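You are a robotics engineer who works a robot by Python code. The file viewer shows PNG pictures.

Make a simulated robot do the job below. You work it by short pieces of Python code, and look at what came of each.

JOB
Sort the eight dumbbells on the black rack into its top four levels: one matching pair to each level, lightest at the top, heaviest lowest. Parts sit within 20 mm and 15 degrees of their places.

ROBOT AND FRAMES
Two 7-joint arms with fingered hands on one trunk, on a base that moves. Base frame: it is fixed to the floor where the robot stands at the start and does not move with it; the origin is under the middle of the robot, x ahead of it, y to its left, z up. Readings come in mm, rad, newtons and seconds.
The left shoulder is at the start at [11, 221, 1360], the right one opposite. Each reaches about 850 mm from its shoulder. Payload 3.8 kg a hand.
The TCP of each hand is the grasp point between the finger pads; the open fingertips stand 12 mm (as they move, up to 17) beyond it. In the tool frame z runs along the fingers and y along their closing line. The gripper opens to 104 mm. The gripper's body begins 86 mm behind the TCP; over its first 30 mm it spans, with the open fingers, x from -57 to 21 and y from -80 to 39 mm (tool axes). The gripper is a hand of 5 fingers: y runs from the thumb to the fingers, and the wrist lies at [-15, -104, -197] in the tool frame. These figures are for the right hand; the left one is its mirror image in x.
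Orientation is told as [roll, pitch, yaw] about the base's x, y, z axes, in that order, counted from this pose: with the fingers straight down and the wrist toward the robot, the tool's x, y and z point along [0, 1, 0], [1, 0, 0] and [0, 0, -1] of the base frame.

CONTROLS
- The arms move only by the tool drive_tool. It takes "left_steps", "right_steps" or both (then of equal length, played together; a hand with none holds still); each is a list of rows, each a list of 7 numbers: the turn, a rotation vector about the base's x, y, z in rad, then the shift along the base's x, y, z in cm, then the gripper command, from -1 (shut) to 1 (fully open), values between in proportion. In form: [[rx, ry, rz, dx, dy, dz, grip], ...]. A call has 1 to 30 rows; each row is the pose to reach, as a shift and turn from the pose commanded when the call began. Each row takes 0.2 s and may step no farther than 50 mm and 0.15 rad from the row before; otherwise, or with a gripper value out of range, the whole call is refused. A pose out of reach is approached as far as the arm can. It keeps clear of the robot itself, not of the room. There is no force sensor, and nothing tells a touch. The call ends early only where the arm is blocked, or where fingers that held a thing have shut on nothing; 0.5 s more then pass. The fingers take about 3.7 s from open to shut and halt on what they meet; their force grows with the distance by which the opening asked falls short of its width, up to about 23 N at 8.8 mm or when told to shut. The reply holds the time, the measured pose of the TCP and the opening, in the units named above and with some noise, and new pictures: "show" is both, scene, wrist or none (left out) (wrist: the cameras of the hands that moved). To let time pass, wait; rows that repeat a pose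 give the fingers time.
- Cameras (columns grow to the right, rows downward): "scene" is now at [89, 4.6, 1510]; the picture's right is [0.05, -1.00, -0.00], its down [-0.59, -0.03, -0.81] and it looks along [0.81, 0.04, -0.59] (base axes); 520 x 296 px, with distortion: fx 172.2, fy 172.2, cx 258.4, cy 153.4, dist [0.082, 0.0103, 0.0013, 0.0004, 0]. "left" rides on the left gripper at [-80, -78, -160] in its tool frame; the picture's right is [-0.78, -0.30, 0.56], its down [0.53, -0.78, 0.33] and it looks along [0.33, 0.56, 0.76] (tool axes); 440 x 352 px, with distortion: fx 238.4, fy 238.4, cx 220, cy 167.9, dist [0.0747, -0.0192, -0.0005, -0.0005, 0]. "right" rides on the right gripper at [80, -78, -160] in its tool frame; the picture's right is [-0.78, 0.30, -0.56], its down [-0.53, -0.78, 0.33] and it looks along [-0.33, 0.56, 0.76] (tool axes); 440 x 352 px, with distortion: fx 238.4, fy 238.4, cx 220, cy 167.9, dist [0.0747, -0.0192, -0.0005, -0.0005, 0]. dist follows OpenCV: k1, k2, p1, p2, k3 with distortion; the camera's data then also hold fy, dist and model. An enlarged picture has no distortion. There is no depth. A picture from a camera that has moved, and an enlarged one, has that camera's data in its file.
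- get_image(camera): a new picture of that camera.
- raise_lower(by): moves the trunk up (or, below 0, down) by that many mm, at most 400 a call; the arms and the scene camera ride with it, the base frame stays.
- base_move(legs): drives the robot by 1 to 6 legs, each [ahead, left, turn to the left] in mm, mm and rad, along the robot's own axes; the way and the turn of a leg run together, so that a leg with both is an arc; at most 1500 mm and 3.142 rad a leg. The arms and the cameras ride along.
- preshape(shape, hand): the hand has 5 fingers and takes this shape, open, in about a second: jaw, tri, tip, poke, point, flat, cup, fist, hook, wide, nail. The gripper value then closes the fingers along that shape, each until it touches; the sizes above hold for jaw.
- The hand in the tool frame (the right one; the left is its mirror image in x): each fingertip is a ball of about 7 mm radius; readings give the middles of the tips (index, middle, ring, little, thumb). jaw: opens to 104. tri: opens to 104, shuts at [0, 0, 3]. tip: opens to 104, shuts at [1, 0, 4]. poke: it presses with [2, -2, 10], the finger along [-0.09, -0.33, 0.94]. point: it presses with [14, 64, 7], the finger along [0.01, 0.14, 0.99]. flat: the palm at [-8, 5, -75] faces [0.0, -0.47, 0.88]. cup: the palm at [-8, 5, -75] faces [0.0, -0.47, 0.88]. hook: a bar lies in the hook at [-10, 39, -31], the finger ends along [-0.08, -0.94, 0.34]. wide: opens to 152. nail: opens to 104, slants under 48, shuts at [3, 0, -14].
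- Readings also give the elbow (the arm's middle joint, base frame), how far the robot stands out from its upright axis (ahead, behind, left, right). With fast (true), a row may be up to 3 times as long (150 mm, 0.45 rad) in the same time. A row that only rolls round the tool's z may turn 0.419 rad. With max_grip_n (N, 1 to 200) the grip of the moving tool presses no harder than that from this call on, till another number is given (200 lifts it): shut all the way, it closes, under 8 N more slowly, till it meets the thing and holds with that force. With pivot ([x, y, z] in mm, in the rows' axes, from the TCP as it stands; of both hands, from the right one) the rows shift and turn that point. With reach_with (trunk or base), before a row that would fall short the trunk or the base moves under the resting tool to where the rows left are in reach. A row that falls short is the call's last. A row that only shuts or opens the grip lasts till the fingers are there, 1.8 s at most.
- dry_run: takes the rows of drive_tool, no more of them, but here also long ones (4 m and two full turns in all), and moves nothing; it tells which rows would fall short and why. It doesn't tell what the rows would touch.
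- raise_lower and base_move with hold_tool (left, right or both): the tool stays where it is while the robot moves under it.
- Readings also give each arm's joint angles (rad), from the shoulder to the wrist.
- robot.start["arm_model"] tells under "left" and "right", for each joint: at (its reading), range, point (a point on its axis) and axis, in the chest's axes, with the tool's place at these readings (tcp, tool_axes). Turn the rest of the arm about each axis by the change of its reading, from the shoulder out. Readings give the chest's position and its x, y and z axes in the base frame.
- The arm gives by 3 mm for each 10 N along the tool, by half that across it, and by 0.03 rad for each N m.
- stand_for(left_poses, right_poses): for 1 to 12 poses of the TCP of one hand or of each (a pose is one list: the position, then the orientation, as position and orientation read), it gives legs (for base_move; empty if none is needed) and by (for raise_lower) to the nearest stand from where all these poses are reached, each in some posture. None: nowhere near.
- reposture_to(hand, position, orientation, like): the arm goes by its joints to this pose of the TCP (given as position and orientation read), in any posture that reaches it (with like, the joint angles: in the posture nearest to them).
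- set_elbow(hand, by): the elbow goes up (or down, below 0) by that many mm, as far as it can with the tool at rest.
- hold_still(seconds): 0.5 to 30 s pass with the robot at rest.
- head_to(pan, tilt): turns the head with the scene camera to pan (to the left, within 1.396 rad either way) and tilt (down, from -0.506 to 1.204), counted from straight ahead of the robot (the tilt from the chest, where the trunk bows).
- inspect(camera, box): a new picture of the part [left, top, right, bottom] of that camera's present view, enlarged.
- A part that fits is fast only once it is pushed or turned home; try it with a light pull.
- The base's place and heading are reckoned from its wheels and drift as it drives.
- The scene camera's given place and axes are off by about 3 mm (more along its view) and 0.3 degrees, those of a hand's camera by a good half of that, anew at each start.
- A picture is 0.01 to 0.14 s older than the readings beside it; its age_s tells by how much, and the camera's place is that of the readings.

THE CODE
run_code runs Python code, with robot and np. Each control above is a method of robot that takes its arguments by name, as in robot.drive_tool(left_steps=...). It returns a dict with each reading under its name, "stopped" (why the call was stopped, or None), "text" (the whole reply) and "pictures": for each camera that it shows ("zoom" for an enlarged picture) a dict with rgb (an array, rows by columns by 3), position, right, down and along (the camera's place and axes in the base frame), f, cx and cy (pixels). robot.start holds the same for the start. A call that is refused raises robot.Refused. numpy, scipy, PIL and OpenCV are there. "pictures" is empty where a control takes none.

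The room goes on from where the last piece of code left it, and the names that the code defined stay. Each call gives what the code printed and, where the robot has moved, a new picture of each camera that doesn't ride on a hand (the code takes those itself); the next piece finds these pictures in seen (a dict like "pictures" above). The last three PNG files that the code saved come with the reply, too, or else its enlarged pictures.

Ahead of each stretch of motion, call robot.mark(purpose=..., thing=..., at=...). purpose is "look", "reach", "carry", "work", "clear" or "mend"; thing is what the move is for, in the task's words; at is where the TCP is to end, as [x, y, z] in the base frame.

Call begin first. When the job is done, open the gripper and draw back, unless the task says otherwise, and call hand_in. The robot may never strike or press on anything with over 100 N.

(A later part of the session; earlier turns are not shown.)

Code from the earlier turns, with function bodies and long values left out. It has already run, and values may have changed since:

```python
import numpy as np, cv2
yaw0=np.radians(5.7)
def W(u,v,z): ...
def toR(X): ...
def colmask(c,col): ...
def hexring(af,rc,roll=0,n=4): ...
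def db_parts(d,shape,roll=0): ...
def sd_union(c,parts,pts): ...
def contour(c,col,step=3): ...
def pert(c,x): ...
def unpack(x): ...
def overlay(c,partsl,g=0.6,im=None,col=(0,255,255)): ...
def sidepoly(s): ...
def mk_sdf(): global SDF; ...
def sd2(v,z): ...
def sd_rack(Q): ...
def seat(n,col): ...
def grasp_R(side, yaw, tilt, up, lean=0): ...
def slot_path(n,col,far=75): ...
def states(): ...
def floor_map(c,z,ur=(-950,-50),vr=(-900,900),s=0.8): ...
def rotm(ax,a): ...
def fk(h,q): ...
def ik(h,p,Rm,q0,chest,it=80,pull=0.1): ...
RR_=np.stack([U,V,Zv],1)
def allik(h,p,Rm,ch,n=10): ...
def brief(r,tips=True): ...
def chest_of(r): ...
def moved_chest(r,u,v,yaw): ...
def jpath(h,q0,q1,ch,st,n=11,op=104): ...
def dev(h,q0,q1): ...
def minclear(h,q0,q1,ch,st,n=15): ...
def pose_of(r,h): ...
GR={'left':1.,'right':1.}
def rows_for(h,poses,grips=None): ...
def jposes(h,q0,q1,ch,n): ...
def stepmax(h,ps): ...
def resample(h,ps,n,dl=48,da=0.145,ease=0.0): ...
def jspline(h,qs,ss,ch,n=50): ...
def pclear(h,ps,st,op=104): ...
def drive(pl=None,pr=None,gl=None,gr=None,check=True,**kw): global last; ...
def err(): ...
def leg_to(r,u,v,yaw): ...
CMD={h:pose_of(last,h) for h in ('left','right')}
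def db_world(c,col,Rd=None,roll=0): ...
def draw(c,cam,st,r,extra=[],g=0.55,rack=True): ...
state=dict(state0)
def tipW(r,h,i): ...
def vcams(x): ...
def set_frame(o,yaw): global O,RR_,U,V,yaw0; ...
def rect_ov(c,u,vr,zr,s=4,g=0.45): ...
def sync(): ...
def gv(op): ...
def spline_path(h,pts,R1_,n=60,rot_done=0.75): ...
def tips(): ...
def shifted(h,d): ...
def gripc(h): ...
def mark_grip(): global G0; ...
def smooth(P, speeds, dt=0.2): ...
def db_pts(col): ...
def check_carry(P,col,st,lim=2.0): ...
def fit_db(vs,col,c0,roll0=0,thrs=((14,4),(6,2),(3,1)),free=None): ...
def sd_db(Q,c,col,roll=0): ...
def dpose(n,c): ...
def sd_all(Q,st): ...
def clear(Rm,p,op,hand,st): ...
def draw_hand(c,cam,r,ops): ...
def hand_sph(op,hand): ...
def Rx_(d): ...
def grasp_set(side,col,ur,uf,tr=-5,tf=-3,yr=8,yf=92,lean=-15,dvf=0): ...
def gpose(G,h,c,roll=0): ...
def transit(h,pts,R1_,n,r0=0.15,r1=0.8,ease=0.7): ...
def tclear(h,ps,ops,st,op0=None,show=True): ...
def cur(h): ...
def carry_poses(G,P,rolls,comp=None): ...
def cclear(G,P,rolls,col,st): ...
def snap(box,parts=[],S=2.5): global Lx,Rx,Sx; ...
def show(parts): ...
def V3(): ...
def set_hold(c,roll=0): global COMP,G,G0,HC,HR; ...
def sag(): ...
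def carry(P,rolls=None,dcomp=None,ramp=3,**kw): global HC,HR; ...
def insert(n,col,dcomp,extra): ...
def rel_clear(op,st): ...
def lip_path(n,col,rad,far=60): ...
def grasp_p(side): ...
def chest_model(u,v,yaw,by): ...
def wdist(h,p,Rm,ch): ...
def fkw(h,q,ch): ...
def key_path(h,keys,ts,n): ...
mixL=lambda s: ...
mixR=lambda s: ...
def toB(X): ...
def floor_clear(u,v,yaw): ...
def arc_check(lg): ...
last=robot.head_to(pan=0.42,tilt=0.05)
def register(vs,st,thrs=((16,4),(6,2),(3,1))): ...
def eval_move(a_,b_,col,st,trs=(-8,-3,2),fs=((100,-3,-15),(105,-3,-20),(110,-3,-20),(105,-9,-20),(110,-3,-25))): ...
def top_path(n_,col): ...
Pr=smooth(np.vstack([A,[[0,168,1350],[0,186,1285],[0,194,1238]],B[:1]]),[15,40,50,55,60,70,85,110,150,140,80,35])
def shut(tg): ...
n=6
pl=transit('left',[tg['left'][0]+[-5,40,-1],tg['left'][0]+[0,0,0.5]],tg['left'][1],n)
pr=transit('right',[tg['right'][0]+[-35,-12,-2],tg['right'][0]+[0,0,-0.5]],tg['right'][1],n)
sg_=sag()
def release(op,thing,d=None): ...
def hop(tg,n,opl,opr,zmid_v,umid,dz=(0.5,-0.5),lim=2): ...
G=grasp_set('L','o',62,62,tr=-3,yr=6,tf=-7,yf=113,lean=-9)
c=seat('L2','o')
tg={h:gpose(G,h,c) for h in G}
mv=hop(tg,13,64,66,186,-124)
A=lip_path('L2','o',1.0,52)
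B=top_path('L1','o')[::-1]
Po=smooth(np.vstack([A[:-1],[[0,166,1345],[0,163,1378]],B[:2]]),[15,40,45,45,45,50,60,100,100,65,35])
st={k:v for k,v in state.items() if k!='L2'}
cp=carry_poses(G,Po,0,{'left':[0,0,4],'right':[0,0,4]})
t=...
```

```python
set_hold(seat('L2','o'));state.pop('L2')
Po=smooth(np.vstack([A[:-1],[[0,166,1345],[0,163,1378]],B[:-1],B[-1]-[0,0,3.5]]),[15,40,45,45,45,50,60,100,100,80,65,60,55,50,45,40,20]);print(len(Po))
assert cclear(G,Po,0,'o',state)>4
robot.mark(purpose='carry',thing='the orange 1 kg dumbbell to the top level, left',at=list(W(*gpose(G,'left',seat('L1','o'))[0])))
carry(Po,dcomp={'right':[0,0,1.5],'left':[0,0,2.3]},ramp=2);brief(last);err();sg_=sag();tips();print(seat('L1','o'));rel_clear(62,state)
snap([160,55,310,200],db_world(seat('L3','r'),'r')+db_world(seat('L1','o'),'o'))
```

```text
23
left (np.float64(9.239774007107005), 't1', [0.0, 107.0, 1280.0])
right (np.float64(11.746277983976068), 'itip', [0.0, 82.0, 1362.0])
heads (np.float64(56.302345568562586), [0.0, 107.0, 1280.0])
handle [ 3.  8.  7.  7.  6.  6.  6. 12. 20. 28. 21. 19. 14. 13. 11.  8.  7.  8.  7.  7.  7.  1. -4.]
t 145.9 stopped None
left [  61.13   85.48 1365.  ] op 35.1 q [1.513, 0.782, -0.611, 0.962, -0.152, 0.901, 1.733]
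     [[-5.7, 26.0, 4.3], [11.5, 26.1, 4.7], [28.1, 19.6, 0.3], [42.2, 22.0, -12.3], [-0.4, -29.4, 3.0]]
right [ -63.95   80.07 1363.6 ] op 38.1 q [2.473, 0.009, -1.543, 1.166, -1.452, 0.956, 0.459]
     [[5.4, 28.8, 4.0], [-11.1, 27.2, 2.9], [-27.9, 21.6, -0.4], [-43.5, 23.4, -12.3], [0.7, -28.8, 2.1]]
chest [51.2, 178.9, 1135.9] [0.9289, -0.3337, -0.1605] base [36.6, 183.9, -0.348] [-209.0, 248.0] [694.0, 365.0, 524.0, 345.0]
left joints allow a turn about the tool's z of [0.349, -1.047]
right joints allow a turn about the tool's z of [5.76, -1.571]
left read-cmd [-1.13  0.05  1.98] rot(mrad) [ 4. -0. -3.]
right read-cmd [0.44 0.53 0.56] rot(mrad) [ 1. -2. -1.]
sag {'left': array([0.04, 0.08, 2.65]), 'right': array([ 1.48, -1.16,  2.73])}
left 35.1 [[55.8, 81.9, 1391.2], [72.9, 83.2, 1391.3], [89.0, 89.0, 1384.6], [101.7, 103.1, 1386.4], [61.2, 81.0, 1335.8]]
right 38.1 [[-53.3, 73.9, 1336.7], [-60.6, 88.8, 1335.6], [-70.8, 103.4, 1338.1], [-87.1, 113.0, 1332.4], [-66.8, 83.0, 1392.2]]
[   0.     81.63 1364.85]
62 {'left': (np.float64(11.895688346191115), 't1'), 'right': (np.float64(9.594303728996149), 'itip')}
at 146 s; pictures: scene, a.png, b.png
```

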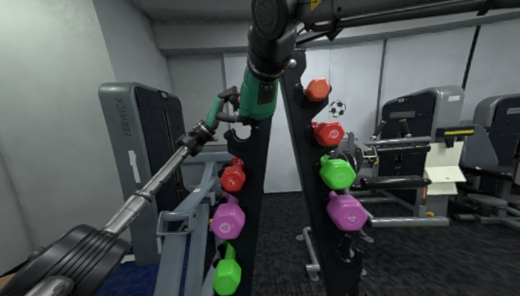

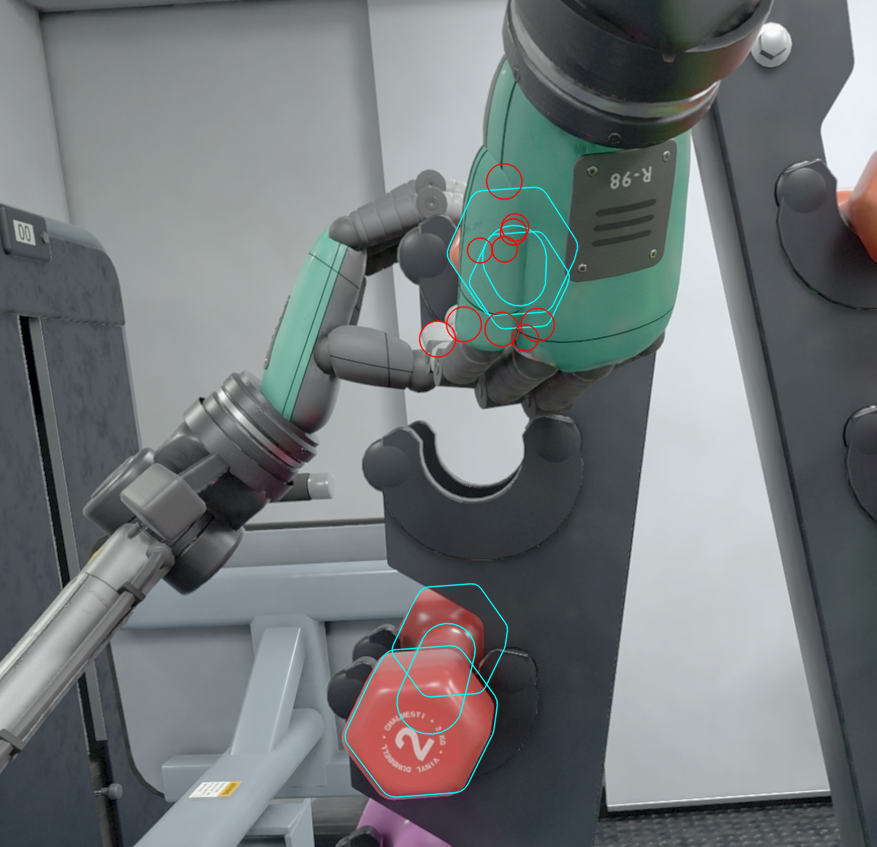

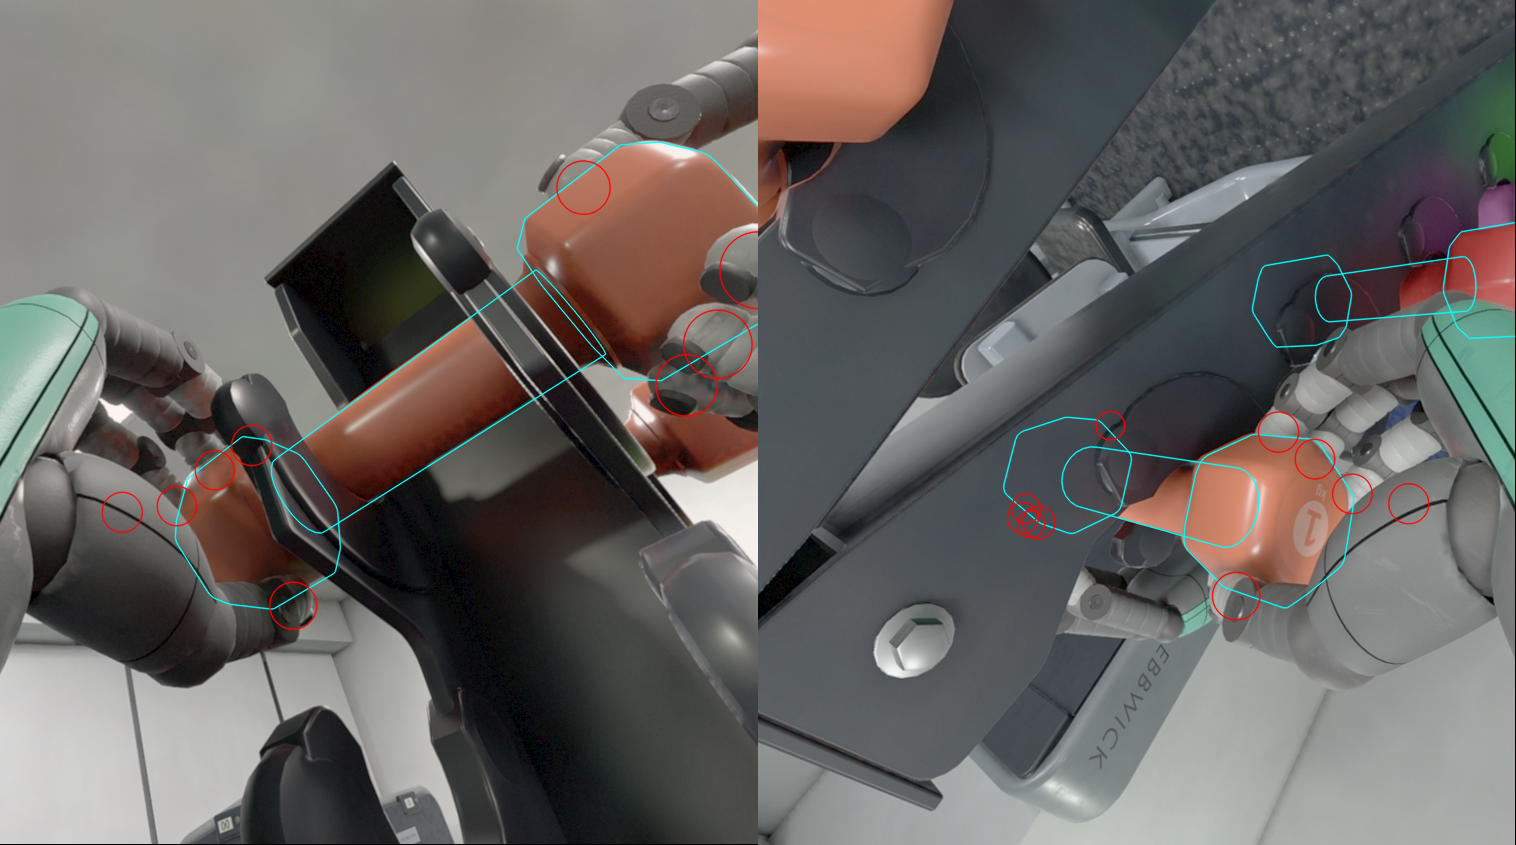

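```python
xr_,_=fit_db([(Sx,'scene'),(Rx,'right')],'r',seat('L3','r'),0,thrs=((6,2),(3,1)));print(seat('L3','r'))
release({'left':62,'right':64},'the orange 1 kg dumbbell, top level left',{'left':[0,0,-0.5],'right':[0,0,-1]});state['L1']='o'
G=grasp_set('L','r',68,67,tr=-5,yr=9,tf=-5,yf=104,lean=-17)
c=seat('L3','r');tg={h:gpose(G,h,c) for h in G}
mv=hop(tg,14,74,76,190,-126)
A=slot_path('L3','r',52);B=lip_path('L2','r',1.6,54)[::-1]
Pr=smooth(np.vstack([A[:-2],[[0,176,1226],[0,186,1262],[0,182,1303]],B[:1]]),[15,40,45,45,45,50,65,100,75,30]);print(len(Pr))
st={k:v for k,v in state.items() if k!='L3'};cclear(G,np.vstack([Pr,B[1:]]),0,'r',st);cp=carry_poses(G,Pr,0,{'left':[0,0,4],'right':[0,0,5]})
t=robot.dry_run(left_steps=rows_for('left',mv[0][1::2]+cp['left']),right_steps=rows_for('right',mv[1][1::2]+cp['right']))['text'];print(t[:100]);assert t.startswith('every')
robot.mark(purpose='reach',thing='the red 2 kg dumbbell waiting in the third level',at=list(W(*tg['left'][0])))
drive(*mv);err();shut(tg)
snap([160,60,310,240],db_world(seat('L3','r'),'r')+db_world(seat('L1','o'),'o')+db_world(seat('L4','p'),'p'))
```

```text
r centre [  -0.31  137.42 1171.87] yaw,pitch,roll [0.42 0.99 1.5 ] n [130, 32] rms 0.71
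[   0.    135.37 1173.13]
t 147.4 stopped None
left [  61.74   84.61 1364.8 ] op 63.4 q [1.51, 0.782, -0.611, 0.963, -0.152, 0.901, 1.733]
right [ -64.76   80.96 1361.5 ] op 63.4 q [2.473, 0.014, -1.55, 1.182, -1.459, 0.949, 0.469]
chest [51.1, 178.5, 1135.7] [0.9289, -0.3337, -0.1608] base [36.5, 183.9, -0.348] [-209.0, 248.0] [693.0, 365.0, 524.0, 345.0]
left joints allow a turn about the tool's z of [0.349, -1.047]
right joints allow a turn about the tool's z of [5.76, -1.571]
left read-cmd [-0.52 -0.82  2.28] rot(mrad) [ 6.  1. -1.]
right read-cmd [-0.37  1.42 -0.54] rot(mrad) [-1. -4. -4.]
right [34.68  0.03] 6/ttip 9/ttip 17 25 32 38 31 18 15 14 16 10 7/t2 6/t2
left [36.63  0.01] 6/itip 9/itip 15 18 17 17 31 20 10 17 19 15 9/ttip 7/i2
17
left (np.float64(11.887176875020028), 't1', [0.0, 136.0, 1177.0])
right (np.float64(15.353544066806155), 'r1', [0.0, 136.0, 1177.0])
heads (np.float64(11.705310885882174), [0.0, 121.0, 1309.0])
handle [ 3.  6.  6.  6.  6.  5.  7. 12. 15. 19. 20. 14. 14. 18. 19. 20. 21. 14.  5.  4.  5.  4.  6. -0.]
every row is in reach
left fingertips at the last pose, as now bent (base frame): [[741.0, 313.0, 13
left read-cmd [0.22 0.4  1.12] rot(mrad) [8. 2. 1.]
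right read-cmd [ 0.4   0.12 -0.67] rot(mrad) [-0. -3.  2.]
trim {'left': array([-0.11, -0.2 , -1.06]), 'right': array([-0.2 , -0.06,  0.83])}
t 152.9 stopped None
left [  67.53  141.01 1172.9 ] op 46.3 q [0.983, 0.855, -0.419, 1.052, 0.056, 1.108, 1.391]
     [[-6.3, 30.8, 3.6], [11.2, 31.9, 4.2], [27.4, 25.6, -0.2], [42.5, 27.0, -12.0], [0.1, -33.8, 2.9]]
right [ -71.47  134.17 1172.1 ] op 48.6 q [2.267, -0.155, -1.667, 1.471, -2.058, 1.089, 1.066]
     [[7.2, 36.7, 4.3], [-11.2, 32.2, 3.9], [-28.1, 26.9, 0.4], [-43.2, 39.8, -11.8], [-0.1, -33.6, 3.1]]
chest [51.1, 178.7, 1135.4] [0.9289, -0.3337, -0.1609] base [36.5, 183.9, -0.348] [-209.0, 248.0] [672.0, 365.0, 567.0, 345.0]
left joints allow a turn about the tool's z of [0.524, -1.396]
right joints allow a turn about the tool's z of [3.491, -1.571]
left read-cmd [0.26 1.91 0.68] rot(mrad) [0. 0. 1.]
right read-cmd [-1.37 -0.41 -1.1 ] rot(mrad) [ 0. -2.  4.]
left 46.3 [[61.5, 139.1, 1203.9], [78.8, 141.4, 1205.0], [94.2, 147.7, 1198.4], [107.3, 161.8, 1198.7], [68.5, 135.3, 1139.5]]
right 48.6 [[-60.1, 118.9, 1139.6], [-65.1, 137.1, 1138.5], [-72.8, 153.4, 1138.3], [-85.8, 161.1, 1120.5], [-73.7, 143.9, 1204.3]]
at 153 s; pictures: scene, a.png, b.png
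```

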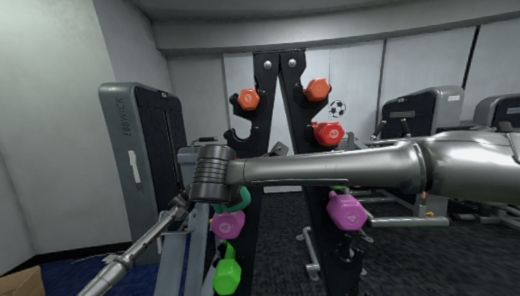

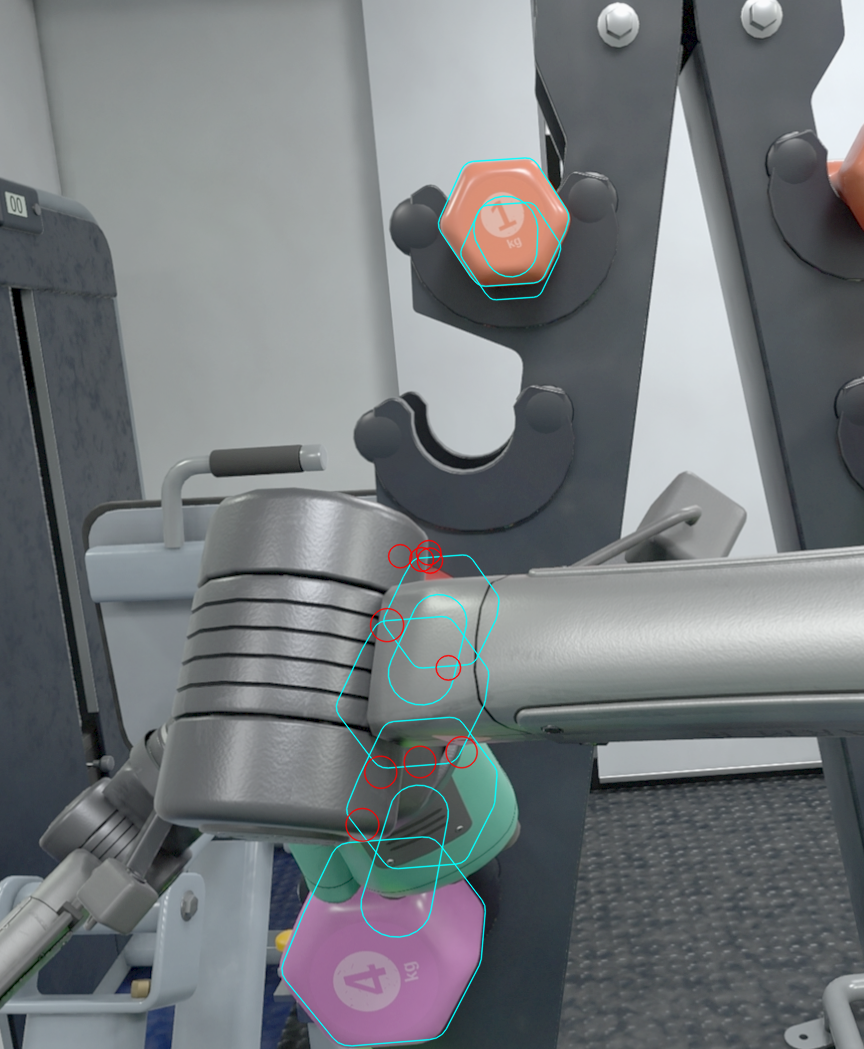

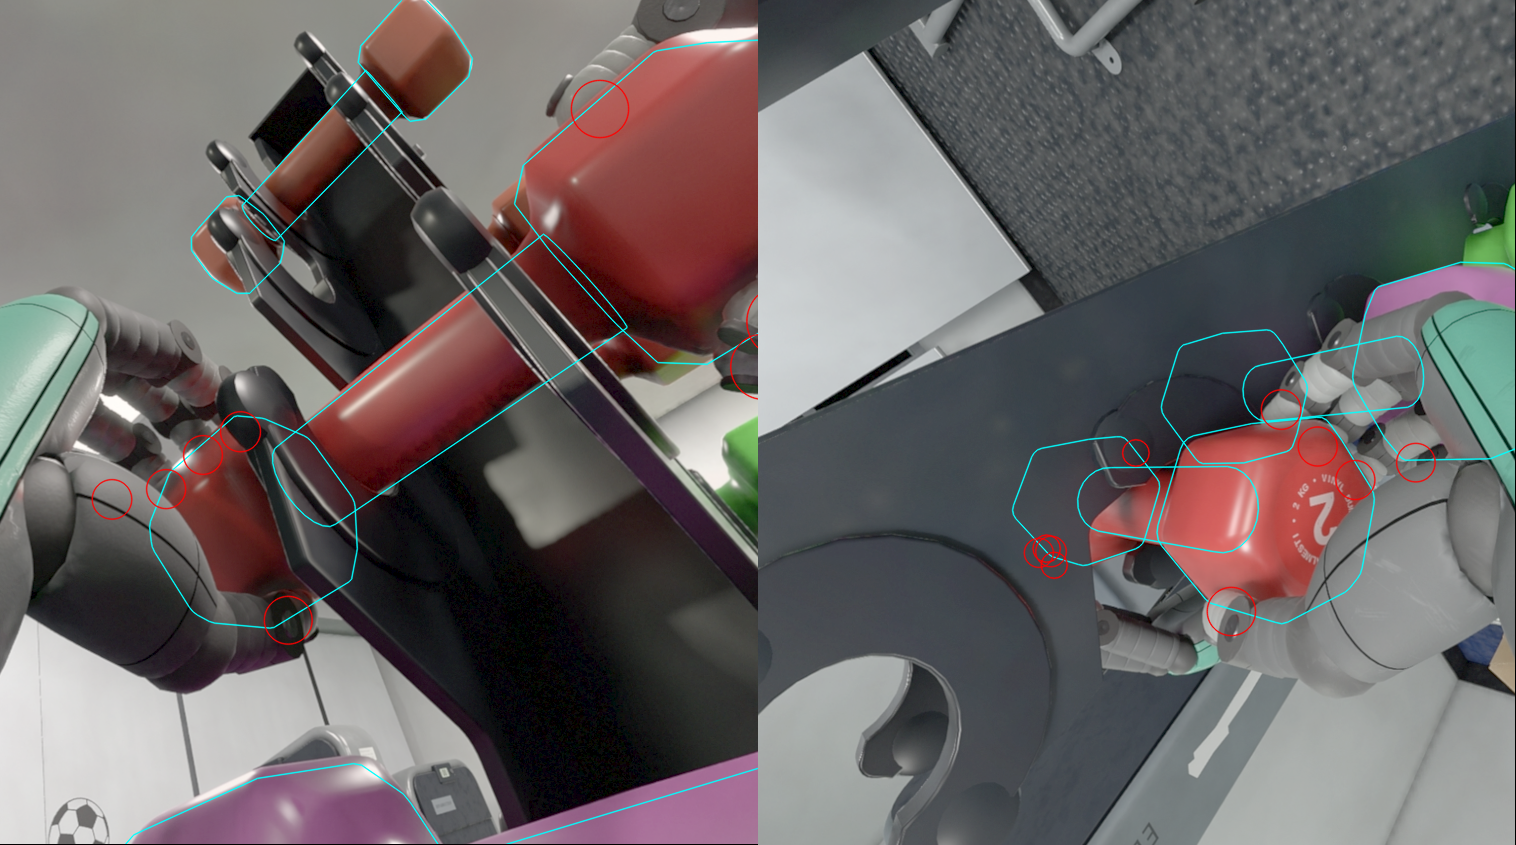

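```python
set_hold([-0.3,136,1172.2]);state.pop('L3')
assert cclear(G,Pr,0,'r',state)>4
robot.mark(purpose='carry',thing='the red 2 kg dumbbell to the second level, left',at=list(W(*gpose(G,'left',seat('L2','r'))[0])))
carry(Pr,dcomp={'right':[-1.5,0,3.5],'left':[-1.5,0,3.5]},ramp=2);brief(last);err();sg_=sag();tips()
snap([160,60,310,240],db_world(HC,'r')+db_world(seat('L1','o'),'o')+db_world(seat('L4','p'),'p'));print(HC)
```

```text
left (np.float64(11.920805054102562), 't1', [0.0, 136.0, 1177.0])
right (np.float64(16.580097539474345), 'r1', [0.0, 136.0, 1177.0])
heads (np.float64(36.97460250562513), [0.0, 161.0, 1327.0])
handle [ 3.  6.  6.  6.  6.  5.  7. 12. 15. 19. 20. 14. 14. 18. 19. 20. 21.]
t 157.6 stopped None
left [  65.47  163.25 1331.7 ] op 43.3 q [1.319, 0.942, -0.496, 1.061, -0.04, 0.944, 1.677]
     [[-5.8, 28.8, 3.7], [11.3, 28.6, 4.5], [28.5, 24.6, 0.3], [42.5, 27.0, -12.0], [0.1, -36.7, 2.8]]
right [ -70.8   160.34 1330.4 ] op 49.2 q [2.519, -0.29, -1.52, 1.035, -1.679, 1.159, 0.689]
     [[5.8, 37.9, 4.3], [-10.4, 34.0, 3.3], [-28.1, 26.9, 0.4], [-43.2, 39.8, -11.8], [1.0, -30.9, 3.0]]
chest [53.2, 178.3, 1135.3] [0.9286, -0.3338, -0.1621] base [36.5, 183.9, -0.348] [-209.0, 248.0] [660.0, 365.0, 587.0, 345.0]
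left joints allow a turn about the tool's z of [0.524, -1.047]
right joints allow a turn about the tool's z of [2.793, 0.0]
left read-cmd [-0.6  -0.75  1.32] rot(mrad) [3. 4. 1.]
right read-cmd [ 0.5   0.86 -0.96] rot(mrad) [-2.  1.  2.]
sag {'left': array([-2.18, -2.91,  1.36]), 'right': array([0.58, 0.29, 1.72])}
left 43.3 [[60.1, 161.1, 1360.7], [77.1, 163.0, 1360.5], [93.4, 169.5, 1356.1], [105.3, 184.0, 1357.4], [66.4, 157.5, 1295.4]]
right 49.2 [[-59.7, 145.9, 1296.4], [-64.7, 161.8, 1295.3], [-72.2, 179.5, 1296.6], [-85.2, 187.2, 1278.8], [-72.4, 168.3, 1360.4]]
[   0.    160.9  1326.86]
at 158 s; pictures: scene, a.png, b.png
```

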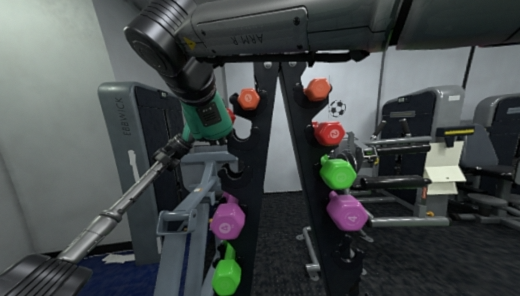

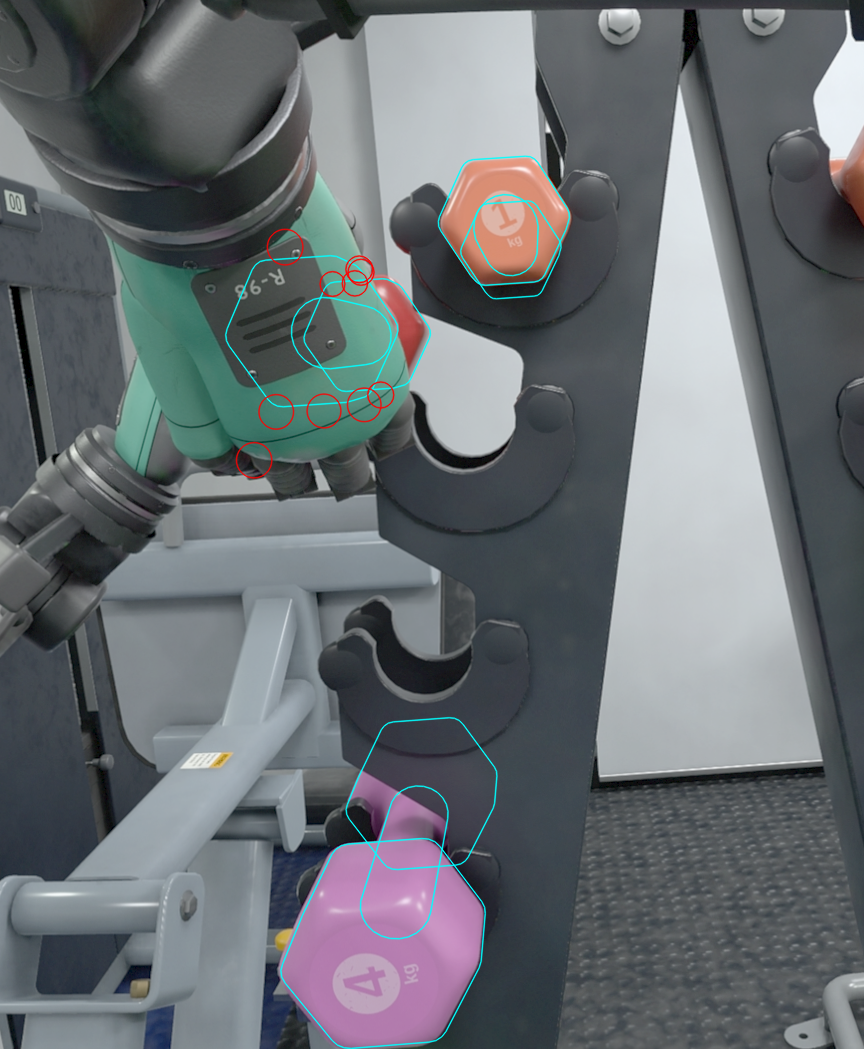

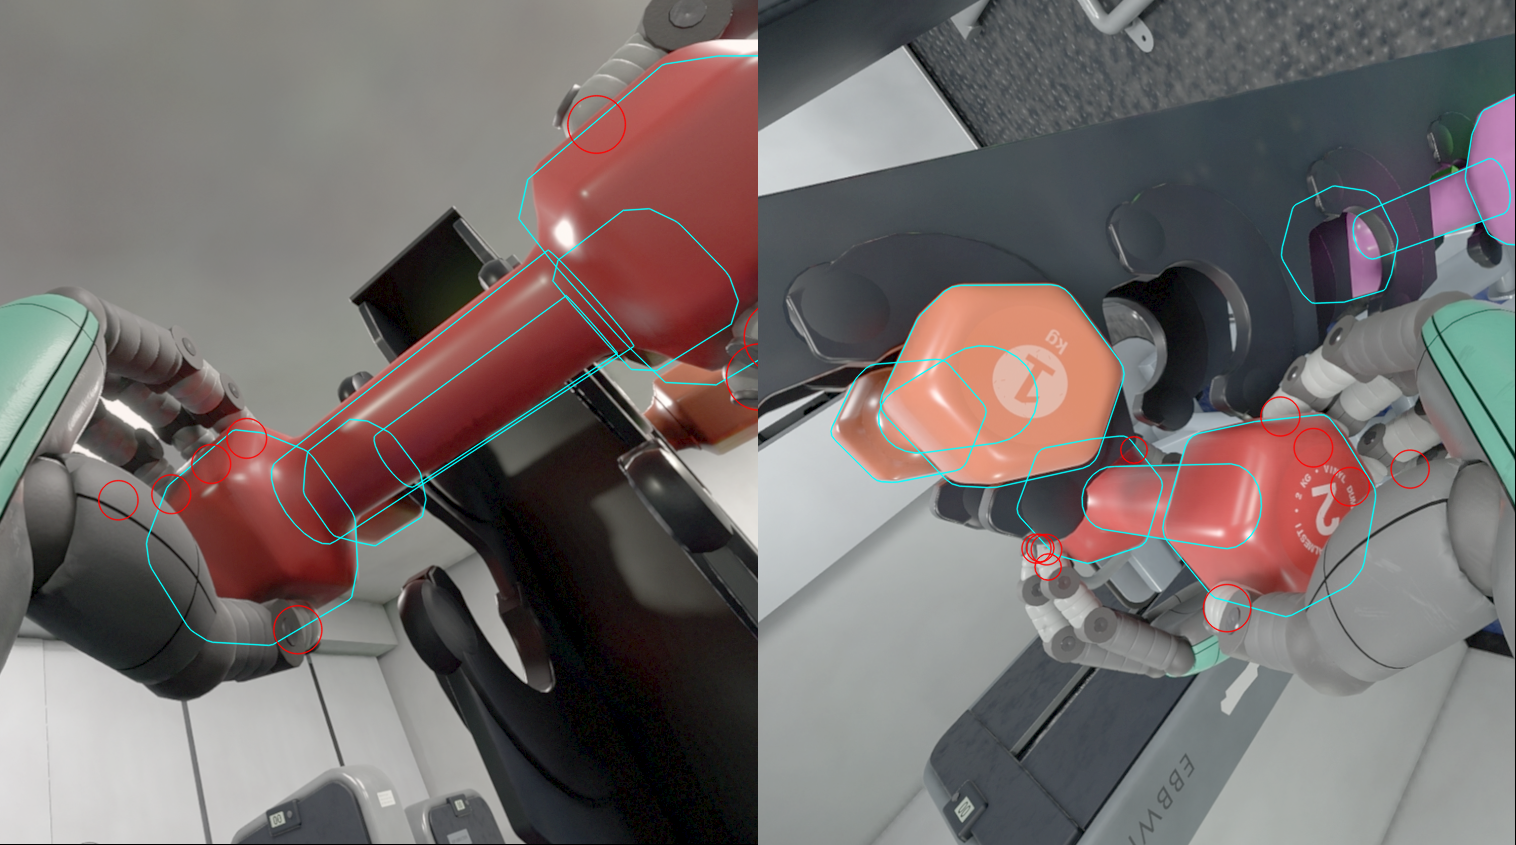

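```python
P2=smooth(np.vstack([B[:-1],B[-1]-[0,0,4]]),[30,45,45,45,45,45,40,20])
assert cclear(G,P2,0,'r',state)>4
carry(P2,dcomp={'left':[1,1.7,-1.8],'right':[0,0,-1.6]},ramp=2);brief(last);err();sg_=sag();tips();print(seat('L2','r'));rel_clear(74,state)
```

```text
left (np.float64(11.10904302417784), 'i0', [0.0, 107.0, 1274.0])
right (np.float64(16.03364918126405), 't2', [0.0, 114.0, 1300.0])
heads (np.float64(11.59501658704258), [0.0, 121.0, 1309.0])
handle [16. 11.  7.  5.  4.  5.  4.  6.  6.  0. -4.]
t 160.2 stopped None
left [  63.82  111.74 1280.4 ] op 44.1 q [1.194, 0.855, -0.469, 1.121, -0.016, 0.911, 1.531]
     [[-6.7, 29.9, 3.9], [10.0, 30.2, 4.4], [28.6, 24.9, 0.3], [42.5, 27.0, -12.0], [-0.2, -35.4, 3.5]]
right [ -72.32  106.3  1279.4 ] op 49.2 q [2.442, -0.077, -1.606, 1.363, -1.789, 1.082, 0.834]
     [[6.1, 36.7, 3.8], [-11.2, 33.5, 4.3], [-28.1, 26.2, 0.0], [-43.2, 39.8, -11.8], [1.5, -32.5, 3.5]]
chest [53.6, 178.6, 1135.6] [0.9289, -0.3337, -0.1608] base [36.6, 183.9, -0.348] [-209.0, 248.0] [682.0, 365.0, 541.0, 345.0]
left joints allow a turn about the tool's z of [0.698, -1.222]
right joints allow a turn about the tool's z of [2.967, -0.698]
left read-cmd [-3.25  0.04  4.97] rot(mrad) [-2.  3.  3.]
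right read-cmd [-1.02  0.82  2.79] rot(mrad) [ 1. -5.  1.]
sag {'left': array([-4.47, -0.8 ,  4.59]), 'right': array([-0.73,  0.55,  5.14])}
left 44.1 [[57.5, 109.5, 1310.5], [74.1, 111.7, 1310.8], [91.8, 118.2, 1305.1], [103.6, 132.7, 1306.1], [64.6, 105.2, 1245.5]]
right 49.2 [[-61.6, 91.9, 1246.6], [-65.2, 109.0, 1244.6], [-74.0, 125.7, 1246.3], [-86.4, 133.4, 1227.8], [-73.7, 114.3, 1311.1]]
[   0.    106.9  1277.71]
74 {'left': (np.float64(8.962736621137989), 't1'), 'right': (np.float64(18.48072161735824), 'itip')}
at 160 s; pictures: scene
```

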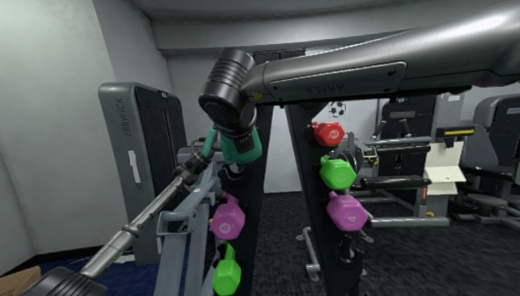

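```python
release({'left':72,'right':75},'the red 2 kg dumbbell, second level left',{'left':[1,0,0.5],'right':[0,0,-0.5]});state['L2']='r'
bb=toR([*last['robot x, y, heading'][:2],0]);stn=(bb[0],bb[1],np.degrees(last['robot x, y, heading'][2]-yaw0));print(stn)
st={k:v for k,v in state.items() if k!='L5'}
A=slot_path('L5','g',48);B=lip_path('L3','g',0.5,52)[::-1]
Pg=smooth(np.vstack([A[:5],[[0,208,950],[0,238,1000],[0,251,1062],[0,243,1125],[0,213,1200]],B[:1]]),[15,40,45,45,50,75,120,150,150,100,30]);print(len(Pg))
for yf,ln,rmax in ((108,-13,0),(115,-13,0),(108,-13,20),(120,-12,0)):
    G=grasp_set('L','g',75,73,tr=-3,yr=11,tf=-3,yf=yf,lean=ln)
    rg_=np.interp(Pg[:,2],[940,1030,1110,1210],[0,rmax,rmax,0])
    print(yf,ln,rmax);cclear(G,np.vstack([Pg,B[1:]]),np.r_[rg_,np.zeros(7)],'g',st)
    cp=carry_poses(G,np.vstack([Pg,B[1:]]),np.r_[rg_,np.zeros(7)])
    for by in (-290,-310,-330):
        ch=chest_model(*stn,by)
        print('  ',by,[round(max(wdist(h,toR(p),RR_.T@Rm,ch) for p,Rm in cp[h])) for h in cp],end=' ')
        q=[1.8,-0.1,-1.7,1.6,-2.5,1.3,1.3];o=[]
        for p,Rm in cp['right'][::2]:
            q,e,m,el=ik('right',p,Rm,q,ch,it=25,pull=0.0);o.append(q)
        print(np.min(o,0),np.max(o,0))
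```

```text
t 162.7 stopped None
left [  67.41  111.46 1278.7 ] op 71.6 q [1.206, 0.845, -0.476, 1.093, -0.023, 0.929, 1.531]
right [ -71.63  107.13 1273.7 ] op 74.5 q [2.436, -0.082, -1.613, 1.36, -1.792, 1.077, 0.838]
chest [51.5, 178.4, 1135.8] [0.9289, -0.3337, -0.1603] base [36.6, 183.9, -0.348] [-209.0, 248.0] [683.0, 365.0, 542.0, 345.0]
left joints allow a turn about the tool's z of [0.524, -1.222]
right joints allow a turn about the tool's z of [2.967, -0.698]
left read-cmd [-0.66 -0.24  2.77] rot(mrad) [0. 2. 2.]
right read-cmd [-0.33  1.65 -2.41] rot(mrad) [ 2. -2.  3.]
(np.float64(-653.6320607162343), np.float64(109.5774411553085), np.float64(-26.00756580029539))
21
108 -13 0
left (np.float64(17.124294230540485), 't1', [0.0, 136.0, 1175.0])
right (np.float64(10.585457508621168), 'i1', [0.0, 247.0, 1103.0])
heads (np.float64(12.866812006231896), [0.0, 250.0, 1063.0])
handle [ 4.  5.  5.  6.  5.  8. 16. 23. 23. 23. 29. 30. 29. 39. 48. 35. 23. 19. 18. 18. 19. 13.  6.  4.  5.  5.  5. -1.]
   -290 [600, 557] [ 1.83 -0.4  -1.72  1.12 -2.59  1.17  0.74] [ 2.43 -0.13 -1.28  1.55 -1.92  1.3   1.22]
   -310 [584, 565] [ 1.88 -0.4  -1.67  1.07 -2.55  1.22  0.71] [ 2.54 -0.13 -1.28  1.58 -1.83  1.29  1.19]
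   -330 [568, 574] [ 1.95 -0.4  -1.62  0.99 -2.52  1.24  0.67] [ 2.67 -0.14 -1.29  1.61 -1.73  1.33  1.17]
115 -13 0
left (np.float64(17.124294230540485), 't1', [0.0, 136.0, 1175.0])
right (np.float64(5.239118838137848), 'i0', [0.0, 247.0, 1103.0])
heads (np.float64(12.866812006231896), [0.0, 250.0, 1063.0])
handle [ 4.  5.  5.  6.  5.  8. 16. 23. 23. 23. 29. 30. 29. 39. 48. 35. 23. 19. 18. 18. 19. 13.  6.  4.  5.  5.  5. -1.]
   -290 [600, 547] [ 1.83 -0.4  -1.72  1.19 -2.57  1.05  0.59] [ 2.27 -0.11 -1.14  1.6  -2.03  1.32  1.13]
   -310 [584, 555] [ 1.89 -0.4  -1.67  1.14 -2.54  1.09  0.57] [ 2.37 -0.12 -1.12  1.63 -1.98  1.34  1.11]
   -330 [568, 564] [ 1.95 -0.4  -1.62  1.07 -2.5   1.14  0.54] [ 2.49 -0.13 -1.11  1.66 -1.91  1.34  1.08]
108 -13 20
left (np.float64(17.124294230540485), 't1', [0.0, 136.0, 1175.0])
right (np.float64(15.023358512682393), 't2', [0.0, 143.0, 1199.0])
heads (np.float64(14.553720929598246), [0.0, 151.0, 1207.0])
handle [ 4.  5.  5.  6.  5.  8. 16. 23. 23. 23. 29. 30. 29. 39. 48. 35. 23. 19. 18. 18. 19. 13.  6.  4.  5.  5.  5. -1.]
   -290 [600, 556] [ 1.83 -0.4  -1.72  1.12 -2.59  1.15  0.71] [ 2.34 -0.16 -1.18  1.55 -2.04  1.38  1.27]
   -310 [584, 564] [ 1.88 -0.4  -1.67  1.07 -2.55  1.19  0.68] [ 2.45 -0.16 -1.18  1.58 -1.96  1.37  1.24]
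   -330 [568, 574] [ 1.95 -0.4  -1.62  0.99 -2.52  1.21  0.66] [ 2.6  -0.16 -1.2   1.61 -1.85  1.35  1.22]
120 -12 0
left (np.float64(17.124294230540485), 't1', [0.0, 136.0, 1175.0])
right (np.float64(2.168522708601177), 'i0', [0.0, 247.0, 1103.0])
heads (np.float64(12.866812006231896), [0.0, 250.0, 1063.0])
handle [ 4.  5.  5.  6.  5.  8. 16. 23. 23. 23. 29. 30. 29. 39. 48. 35. 23. 19. 18. 18. 19. 13.  6.  4.  5.  5.  5. -1.]
   -290 [600, 542] [ 1.83 -0.35 -1.72  1.22 -2.55  0.94  0.52] [ 2.27 -0.06 -1.15  1.62 -1.94  1.25  1.06]
   -310 [584, 550] [ 1.88 -0.36 -1.67  1.17 -2.5   0.99  0.49] [ 2.33 -0.09 -1.1   1.66 -1.94  1.29  1.04]
   -330 [568, 559] [ 1.94 -0.39 -1.62  1.11 -2.46  1.04  0.45] [ 2.41 -0.11 -1.03  1.69 -1.93  1.34  1.01]
at 163 s; pictures: scene
```

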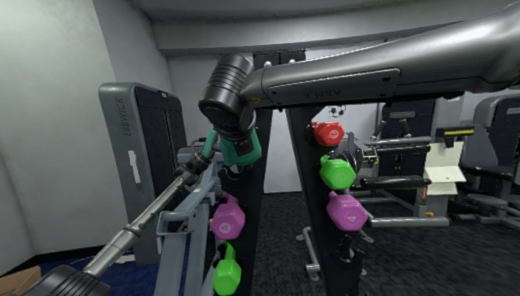

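```python
G=grasp_set('L','g',75,72,tr=-3,yr=11,tf=-3,yf=112,lean=-12)
c=seat('L5','g');tg={h:gpose(G,h,c) for h in G}
n=13
p,_=cur('left');pl=transit('left',[p+[-6,48,2],[58,205,1235],[50,262,1110]],tg['left'][1],n,0.3,1)
p,Rm=cur('right');pr=transit('right',[p+[-42,-10,0],[-138,108,1215],[-146,135,1080],[-142,150,982]],tg['right'][1],n,0.3,1)
ops=np.clip(73+np.maximum(np.arange(n)-4,0)*5,73,90)
assert min(tclear('right',pr,ops+1,state),tclear('left',pl,ops-1,state))>2
robot.mark(purpose='reach',thing='the green 3 kg dumbbell on the left',at=list(W(*tg['left'][0])))
drive(pl,pr,[GR['left']]*4+[gv(88)]*(n-4),[GR['right']]*4+[gv(96)]*(n-4));err()
pre={h:toR(last[h+'_position']) for h in CMD}
last=robot.raise_lower(by=-80);brief(last,False);print({h:toR(last[h+'_position'])-pre[h] for h in CMD});sync()
snap([150,0,330,296],sum([db_world(seat(n_,state[n_]),state[n_]) for n_ in ('L1','L2','L4','L5')],[]))
xg,pg=fit_db(V3(),'g',seat('L5','g'),0,thrs=((8,3),(3,1)));print(seat('L5','g'))
```

```text
right [37.07  0.03] 5/t2 10/ttip 17 31 40 37 24 21 23 32 35 31 29
left [27.39  0.01] 6/i2 8/ttip 14 20 27 21 23 38 49 45 42 42 44
left read-cmd [-1.17 -0.84  0.4 ] rot(mrad) [-2. -3. -5.]
right read-cmd [-0.93 -0.29 -1.7 ] rot(mrad) [-1. -4.  1.]
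t 167.2 stopped None
left [  48.18  262.64 1034.8 ] op 87.8 q [0.602, 1.11, -0.112, 1.171, 0.223, 1.29, 1.377]
right [-144.46  151.38  903.3 ] op 96.7 q [1.48, -0.042, -1.494, 1.915, -2.82, 1.398, 0.951]
chest [82.3, 166.8, 1047.5] [0.9047, -0.325, -0.2754] base [36.5, 183.9, -0.348] [-129.0, 328.0] [598.0, 365.0, 669.0, 345.0]
{'left': array([ -0.65,   1.48, -75.6 ]), 'right': array([ -1.53,   1.67, -77.  ])}
g centre [ -0.81 177.38 899.08] yaw,pitch,roll [-0.49 -0.69  0.51] n [158, 11, 172] rms 0.82
[  0.   176.86 899.2 ]
at 167 s; pictures: scene, a.png, b.png
```

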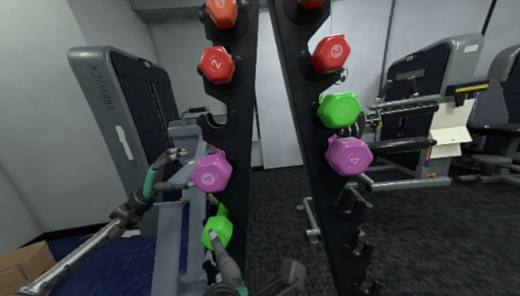

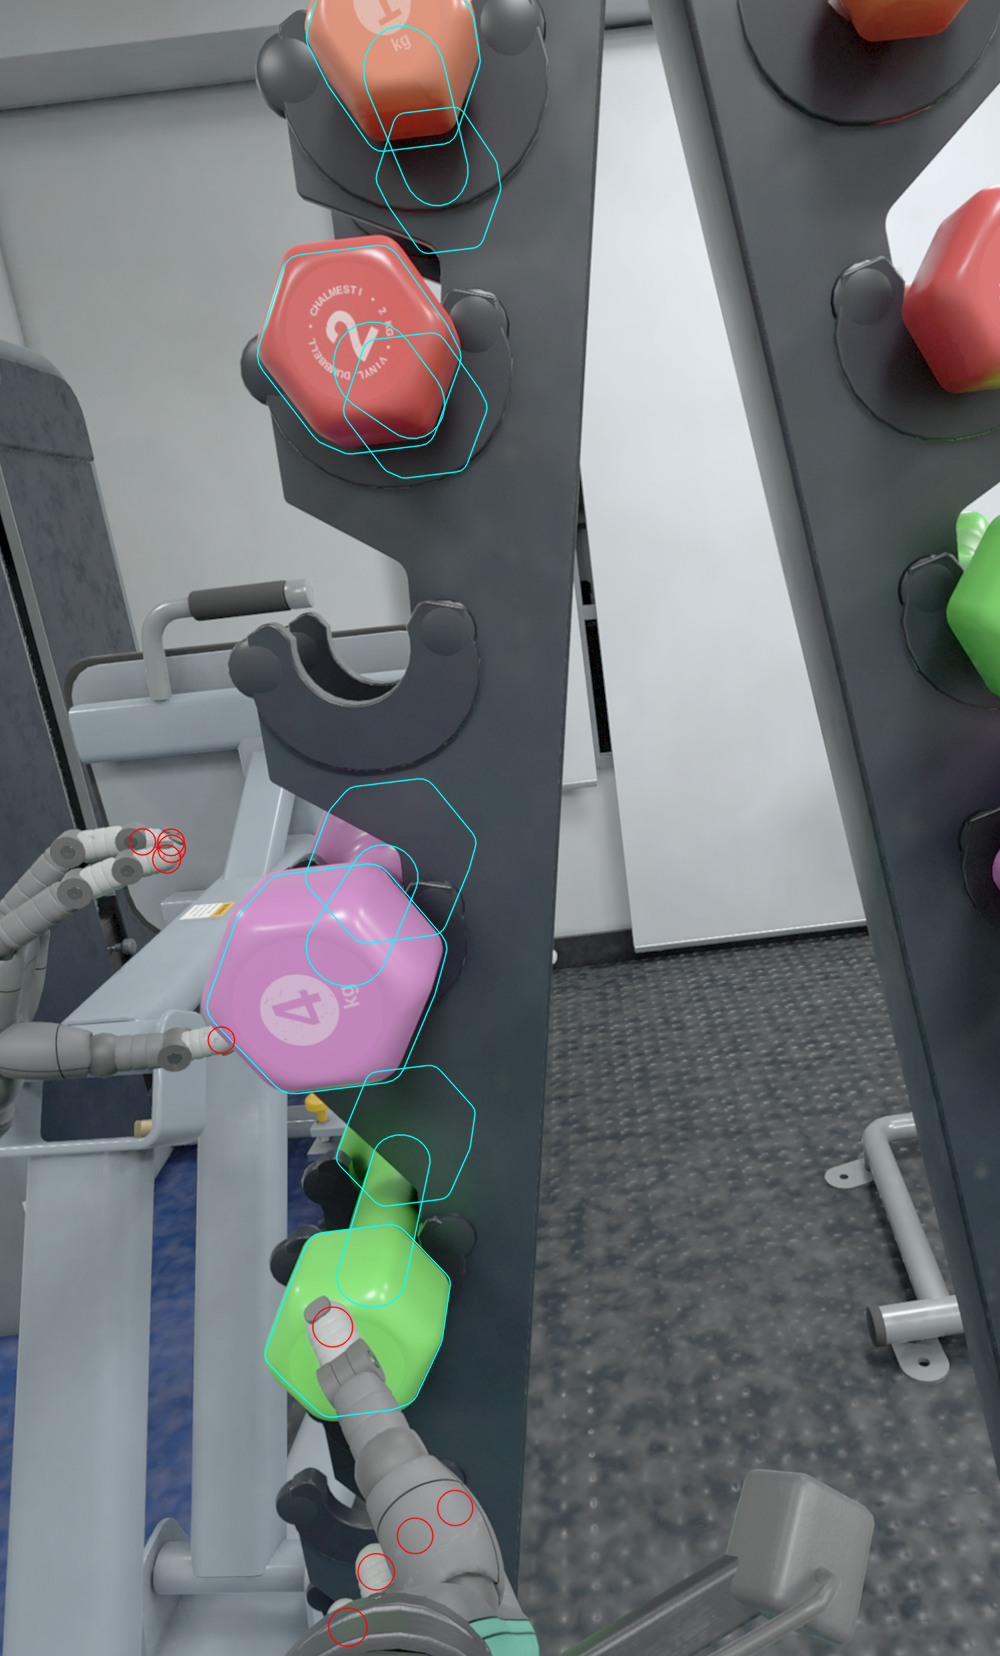

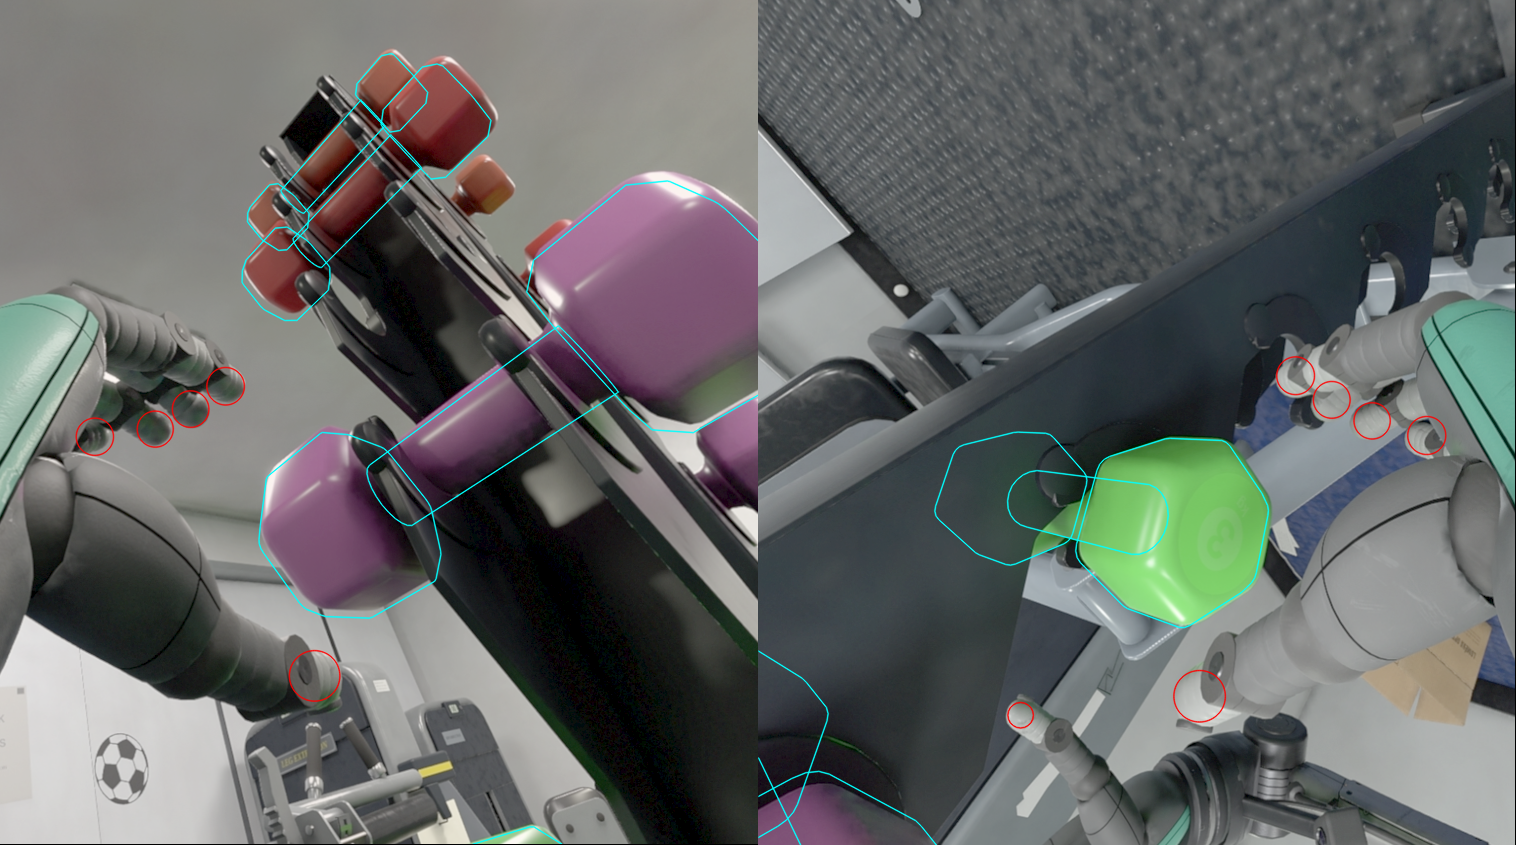

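```python
st={k:v for k,v in state.items() if k!='L5'}
c=seat('L5','g')
def trial(yf,rmax,lean=-12,tf=-3,yr=11,win=(940,1030,1110,1210),rend=0):
    G_=grasp_set('L','g',75,72,tr=-3,yr=yr,tf=tf,yf=yf,lean=lean)
    Pall=np.vstack([c,Pg[1::2],B[1:]])
    rolls=np.r_[0,np.interp(Pg[1::2,2],win,[0,rmax,rmax,rend]),[rend]*(len(B)-1)]
    ps=carry_poses(G_,Pall,rolls)
    pre={'left':[(W(*(gpose(G_,'left',c)[0]+[-6,50,0])),RR_@G_['left'][1])],'right':[(W(*(gpose(G_,'right',c)[0]+[-45,-17,-2])),RR_@G_['right'][1])]}
    t=robot.dry_run(left_steps=rows_for('left',pre['left']+ps['left']),right_steps=rows_for('right',pre['right']+ps['right']))['text']
    print('---',yf,rmax,lean,tf,win,rend,t[:400])
    return G_,Pall,rolls
for yf,rm in [(112,20),(112,25),(116,20),(108,25)]:
    G_,Pa,ro=trial(yf,rm); cclear(G_,Pa,ro,'g',st)
```

```text
--- 112 20 -12 -3 (940, 1030, 1110, 1210) 0 every row is in reach
left fingertips at the last pose, as now bent (base frame): [[753.0, 286.0, 1221.0], [769.0, 291.0, 1221.0], [785.0, 299.0, 1221.0], [794.0, 320.0, 1221.0], [760.0, 284.0, 1119.0]]
right fingertips at the last pose, as now bent (base frame): [[626.0, 257.0, 1119.0], [618.0, 272.0, 1115.0], [607.0, 285.0, 1112.0], [586.0, 290.0, 1112.0], [607.0, 279.0, 1226.0]]
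left (np.float64(17.00896472744678), 't1', [0.0, 135.0, 1174.0])
right (np.float64(12.65492513540292), 't2', [0.0, 142.0, 1198.0])
heads (np.float64(12.851190821075917), [0.0, 248.0, 1074.0])
handle [-0.  5.  6.  8. 23. 23. 30. 39. 35. 19. 18. 13.  6.  4.  5.  5.  5. -1.]
--- 112 25 -12 -3 (940, 1030, 1110, 1210) 0 every row is in reach
left fingertips at the last pose, as now bent (base frame): [[753.0, 286.0, 1221.0], [769.0, 291.0, 1221.0], [785.0, 299.0, 1221.0], [794.0, 320.0, 1221.0], [760.0, 284.0, 1119.0]]
right fingertips at the last pose, as now bent (base frame): [[626.0, 257.0, 1119.0], [618.0, 272.0, 1115.0], [607.0, 285.0, 1112.0], [586.0, 290.0, 1112.0], [607.0, 279.0, 1226.0]]
left (np.float64(17.00896472744678), 't1', [0.0, 135.0, 1174.0])
right (np.float64(12.65492513540292), 't2', [0.0, 142.0, 1198.0])
heads (np.float64(13.747777793829492), [0.0, 248.0, 1074.0])
handle [-0.  5.  6.  8. 23. 23. 30. 39. 35. 19. 18. 13.  6.  4.  5.  5.  5. -1.]
--- 116 20 -12 -3 (940, 1030, 1110, 1210) 0 every row is in reach
left fingertips at the last pose, as now bent (base frame): [[753.0, 286.0, 1221.0], [769.0, 291.0, 1221.0], [785.0, 299.0, 1221.0], [794.0, 320.0, 1221.0], [760.0, 284.0, 1119.0]]
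right fingertips at the last pose, as now bent (base frame): [[627.0, 258.0, 1119.0], [618.0, 272.0, 1115.0], [606.0, 284.0, 1112.0], [585.0, 288.0, 1112.0], [606.0, 279.0, 1226.0]]
left (np.float64(17.00896472744678), 't1', [0.0, 135.0, 1174.0])
right (np.float64(11.261868454753323), 't2', [0.0, 142.0, 1198.0])
heads (np.float64(12.851190821075917), [0.0, 248.0, 1074.0])
handle [-0.  5.  6.  8. 23. 23. 30. 39. 35. 19. 18. 13.  6.  4.  5.  5.  5. -1.]
--- 108 25 -12 -3 (940, 1030, 1110, 1210) 0 every row is in reach
left fingertips at the last pose, as now bent (base frame): [[753.0, 286.0, 1221.0], [769.0, 291.0, 1221.0], [785.0, 299.0, 1221.0], [794.0, 320.0, 1221.0], [760.0, 284.0, 1119.0]]
right fingertips at the last pose, as now bent (base frame): [[625.0, 256.0, 1119.0], [618.0, 272.0, 1115.0], [608.0, 285.0, 1112.0], [588.0, 292.0, 1112.0], [607.0, 280.0, 1226.0]]
left (np.float64(17.00896472744678), 't1', [0.0, 135.0, 1174.0])
right (np.float64(14.019380155237211), 't2', [0.0, 142.0, 1198.0])
heads (np.float64(13.747777793829492), [0.0, 248.0, 1074.0])
handle [-0.  5.  6.  8. 23. 23. 30. 39. 35. 19. 18. 13.  6.  4.  5.  5.  5. -1.]
at 167 s; pictures: scene
```

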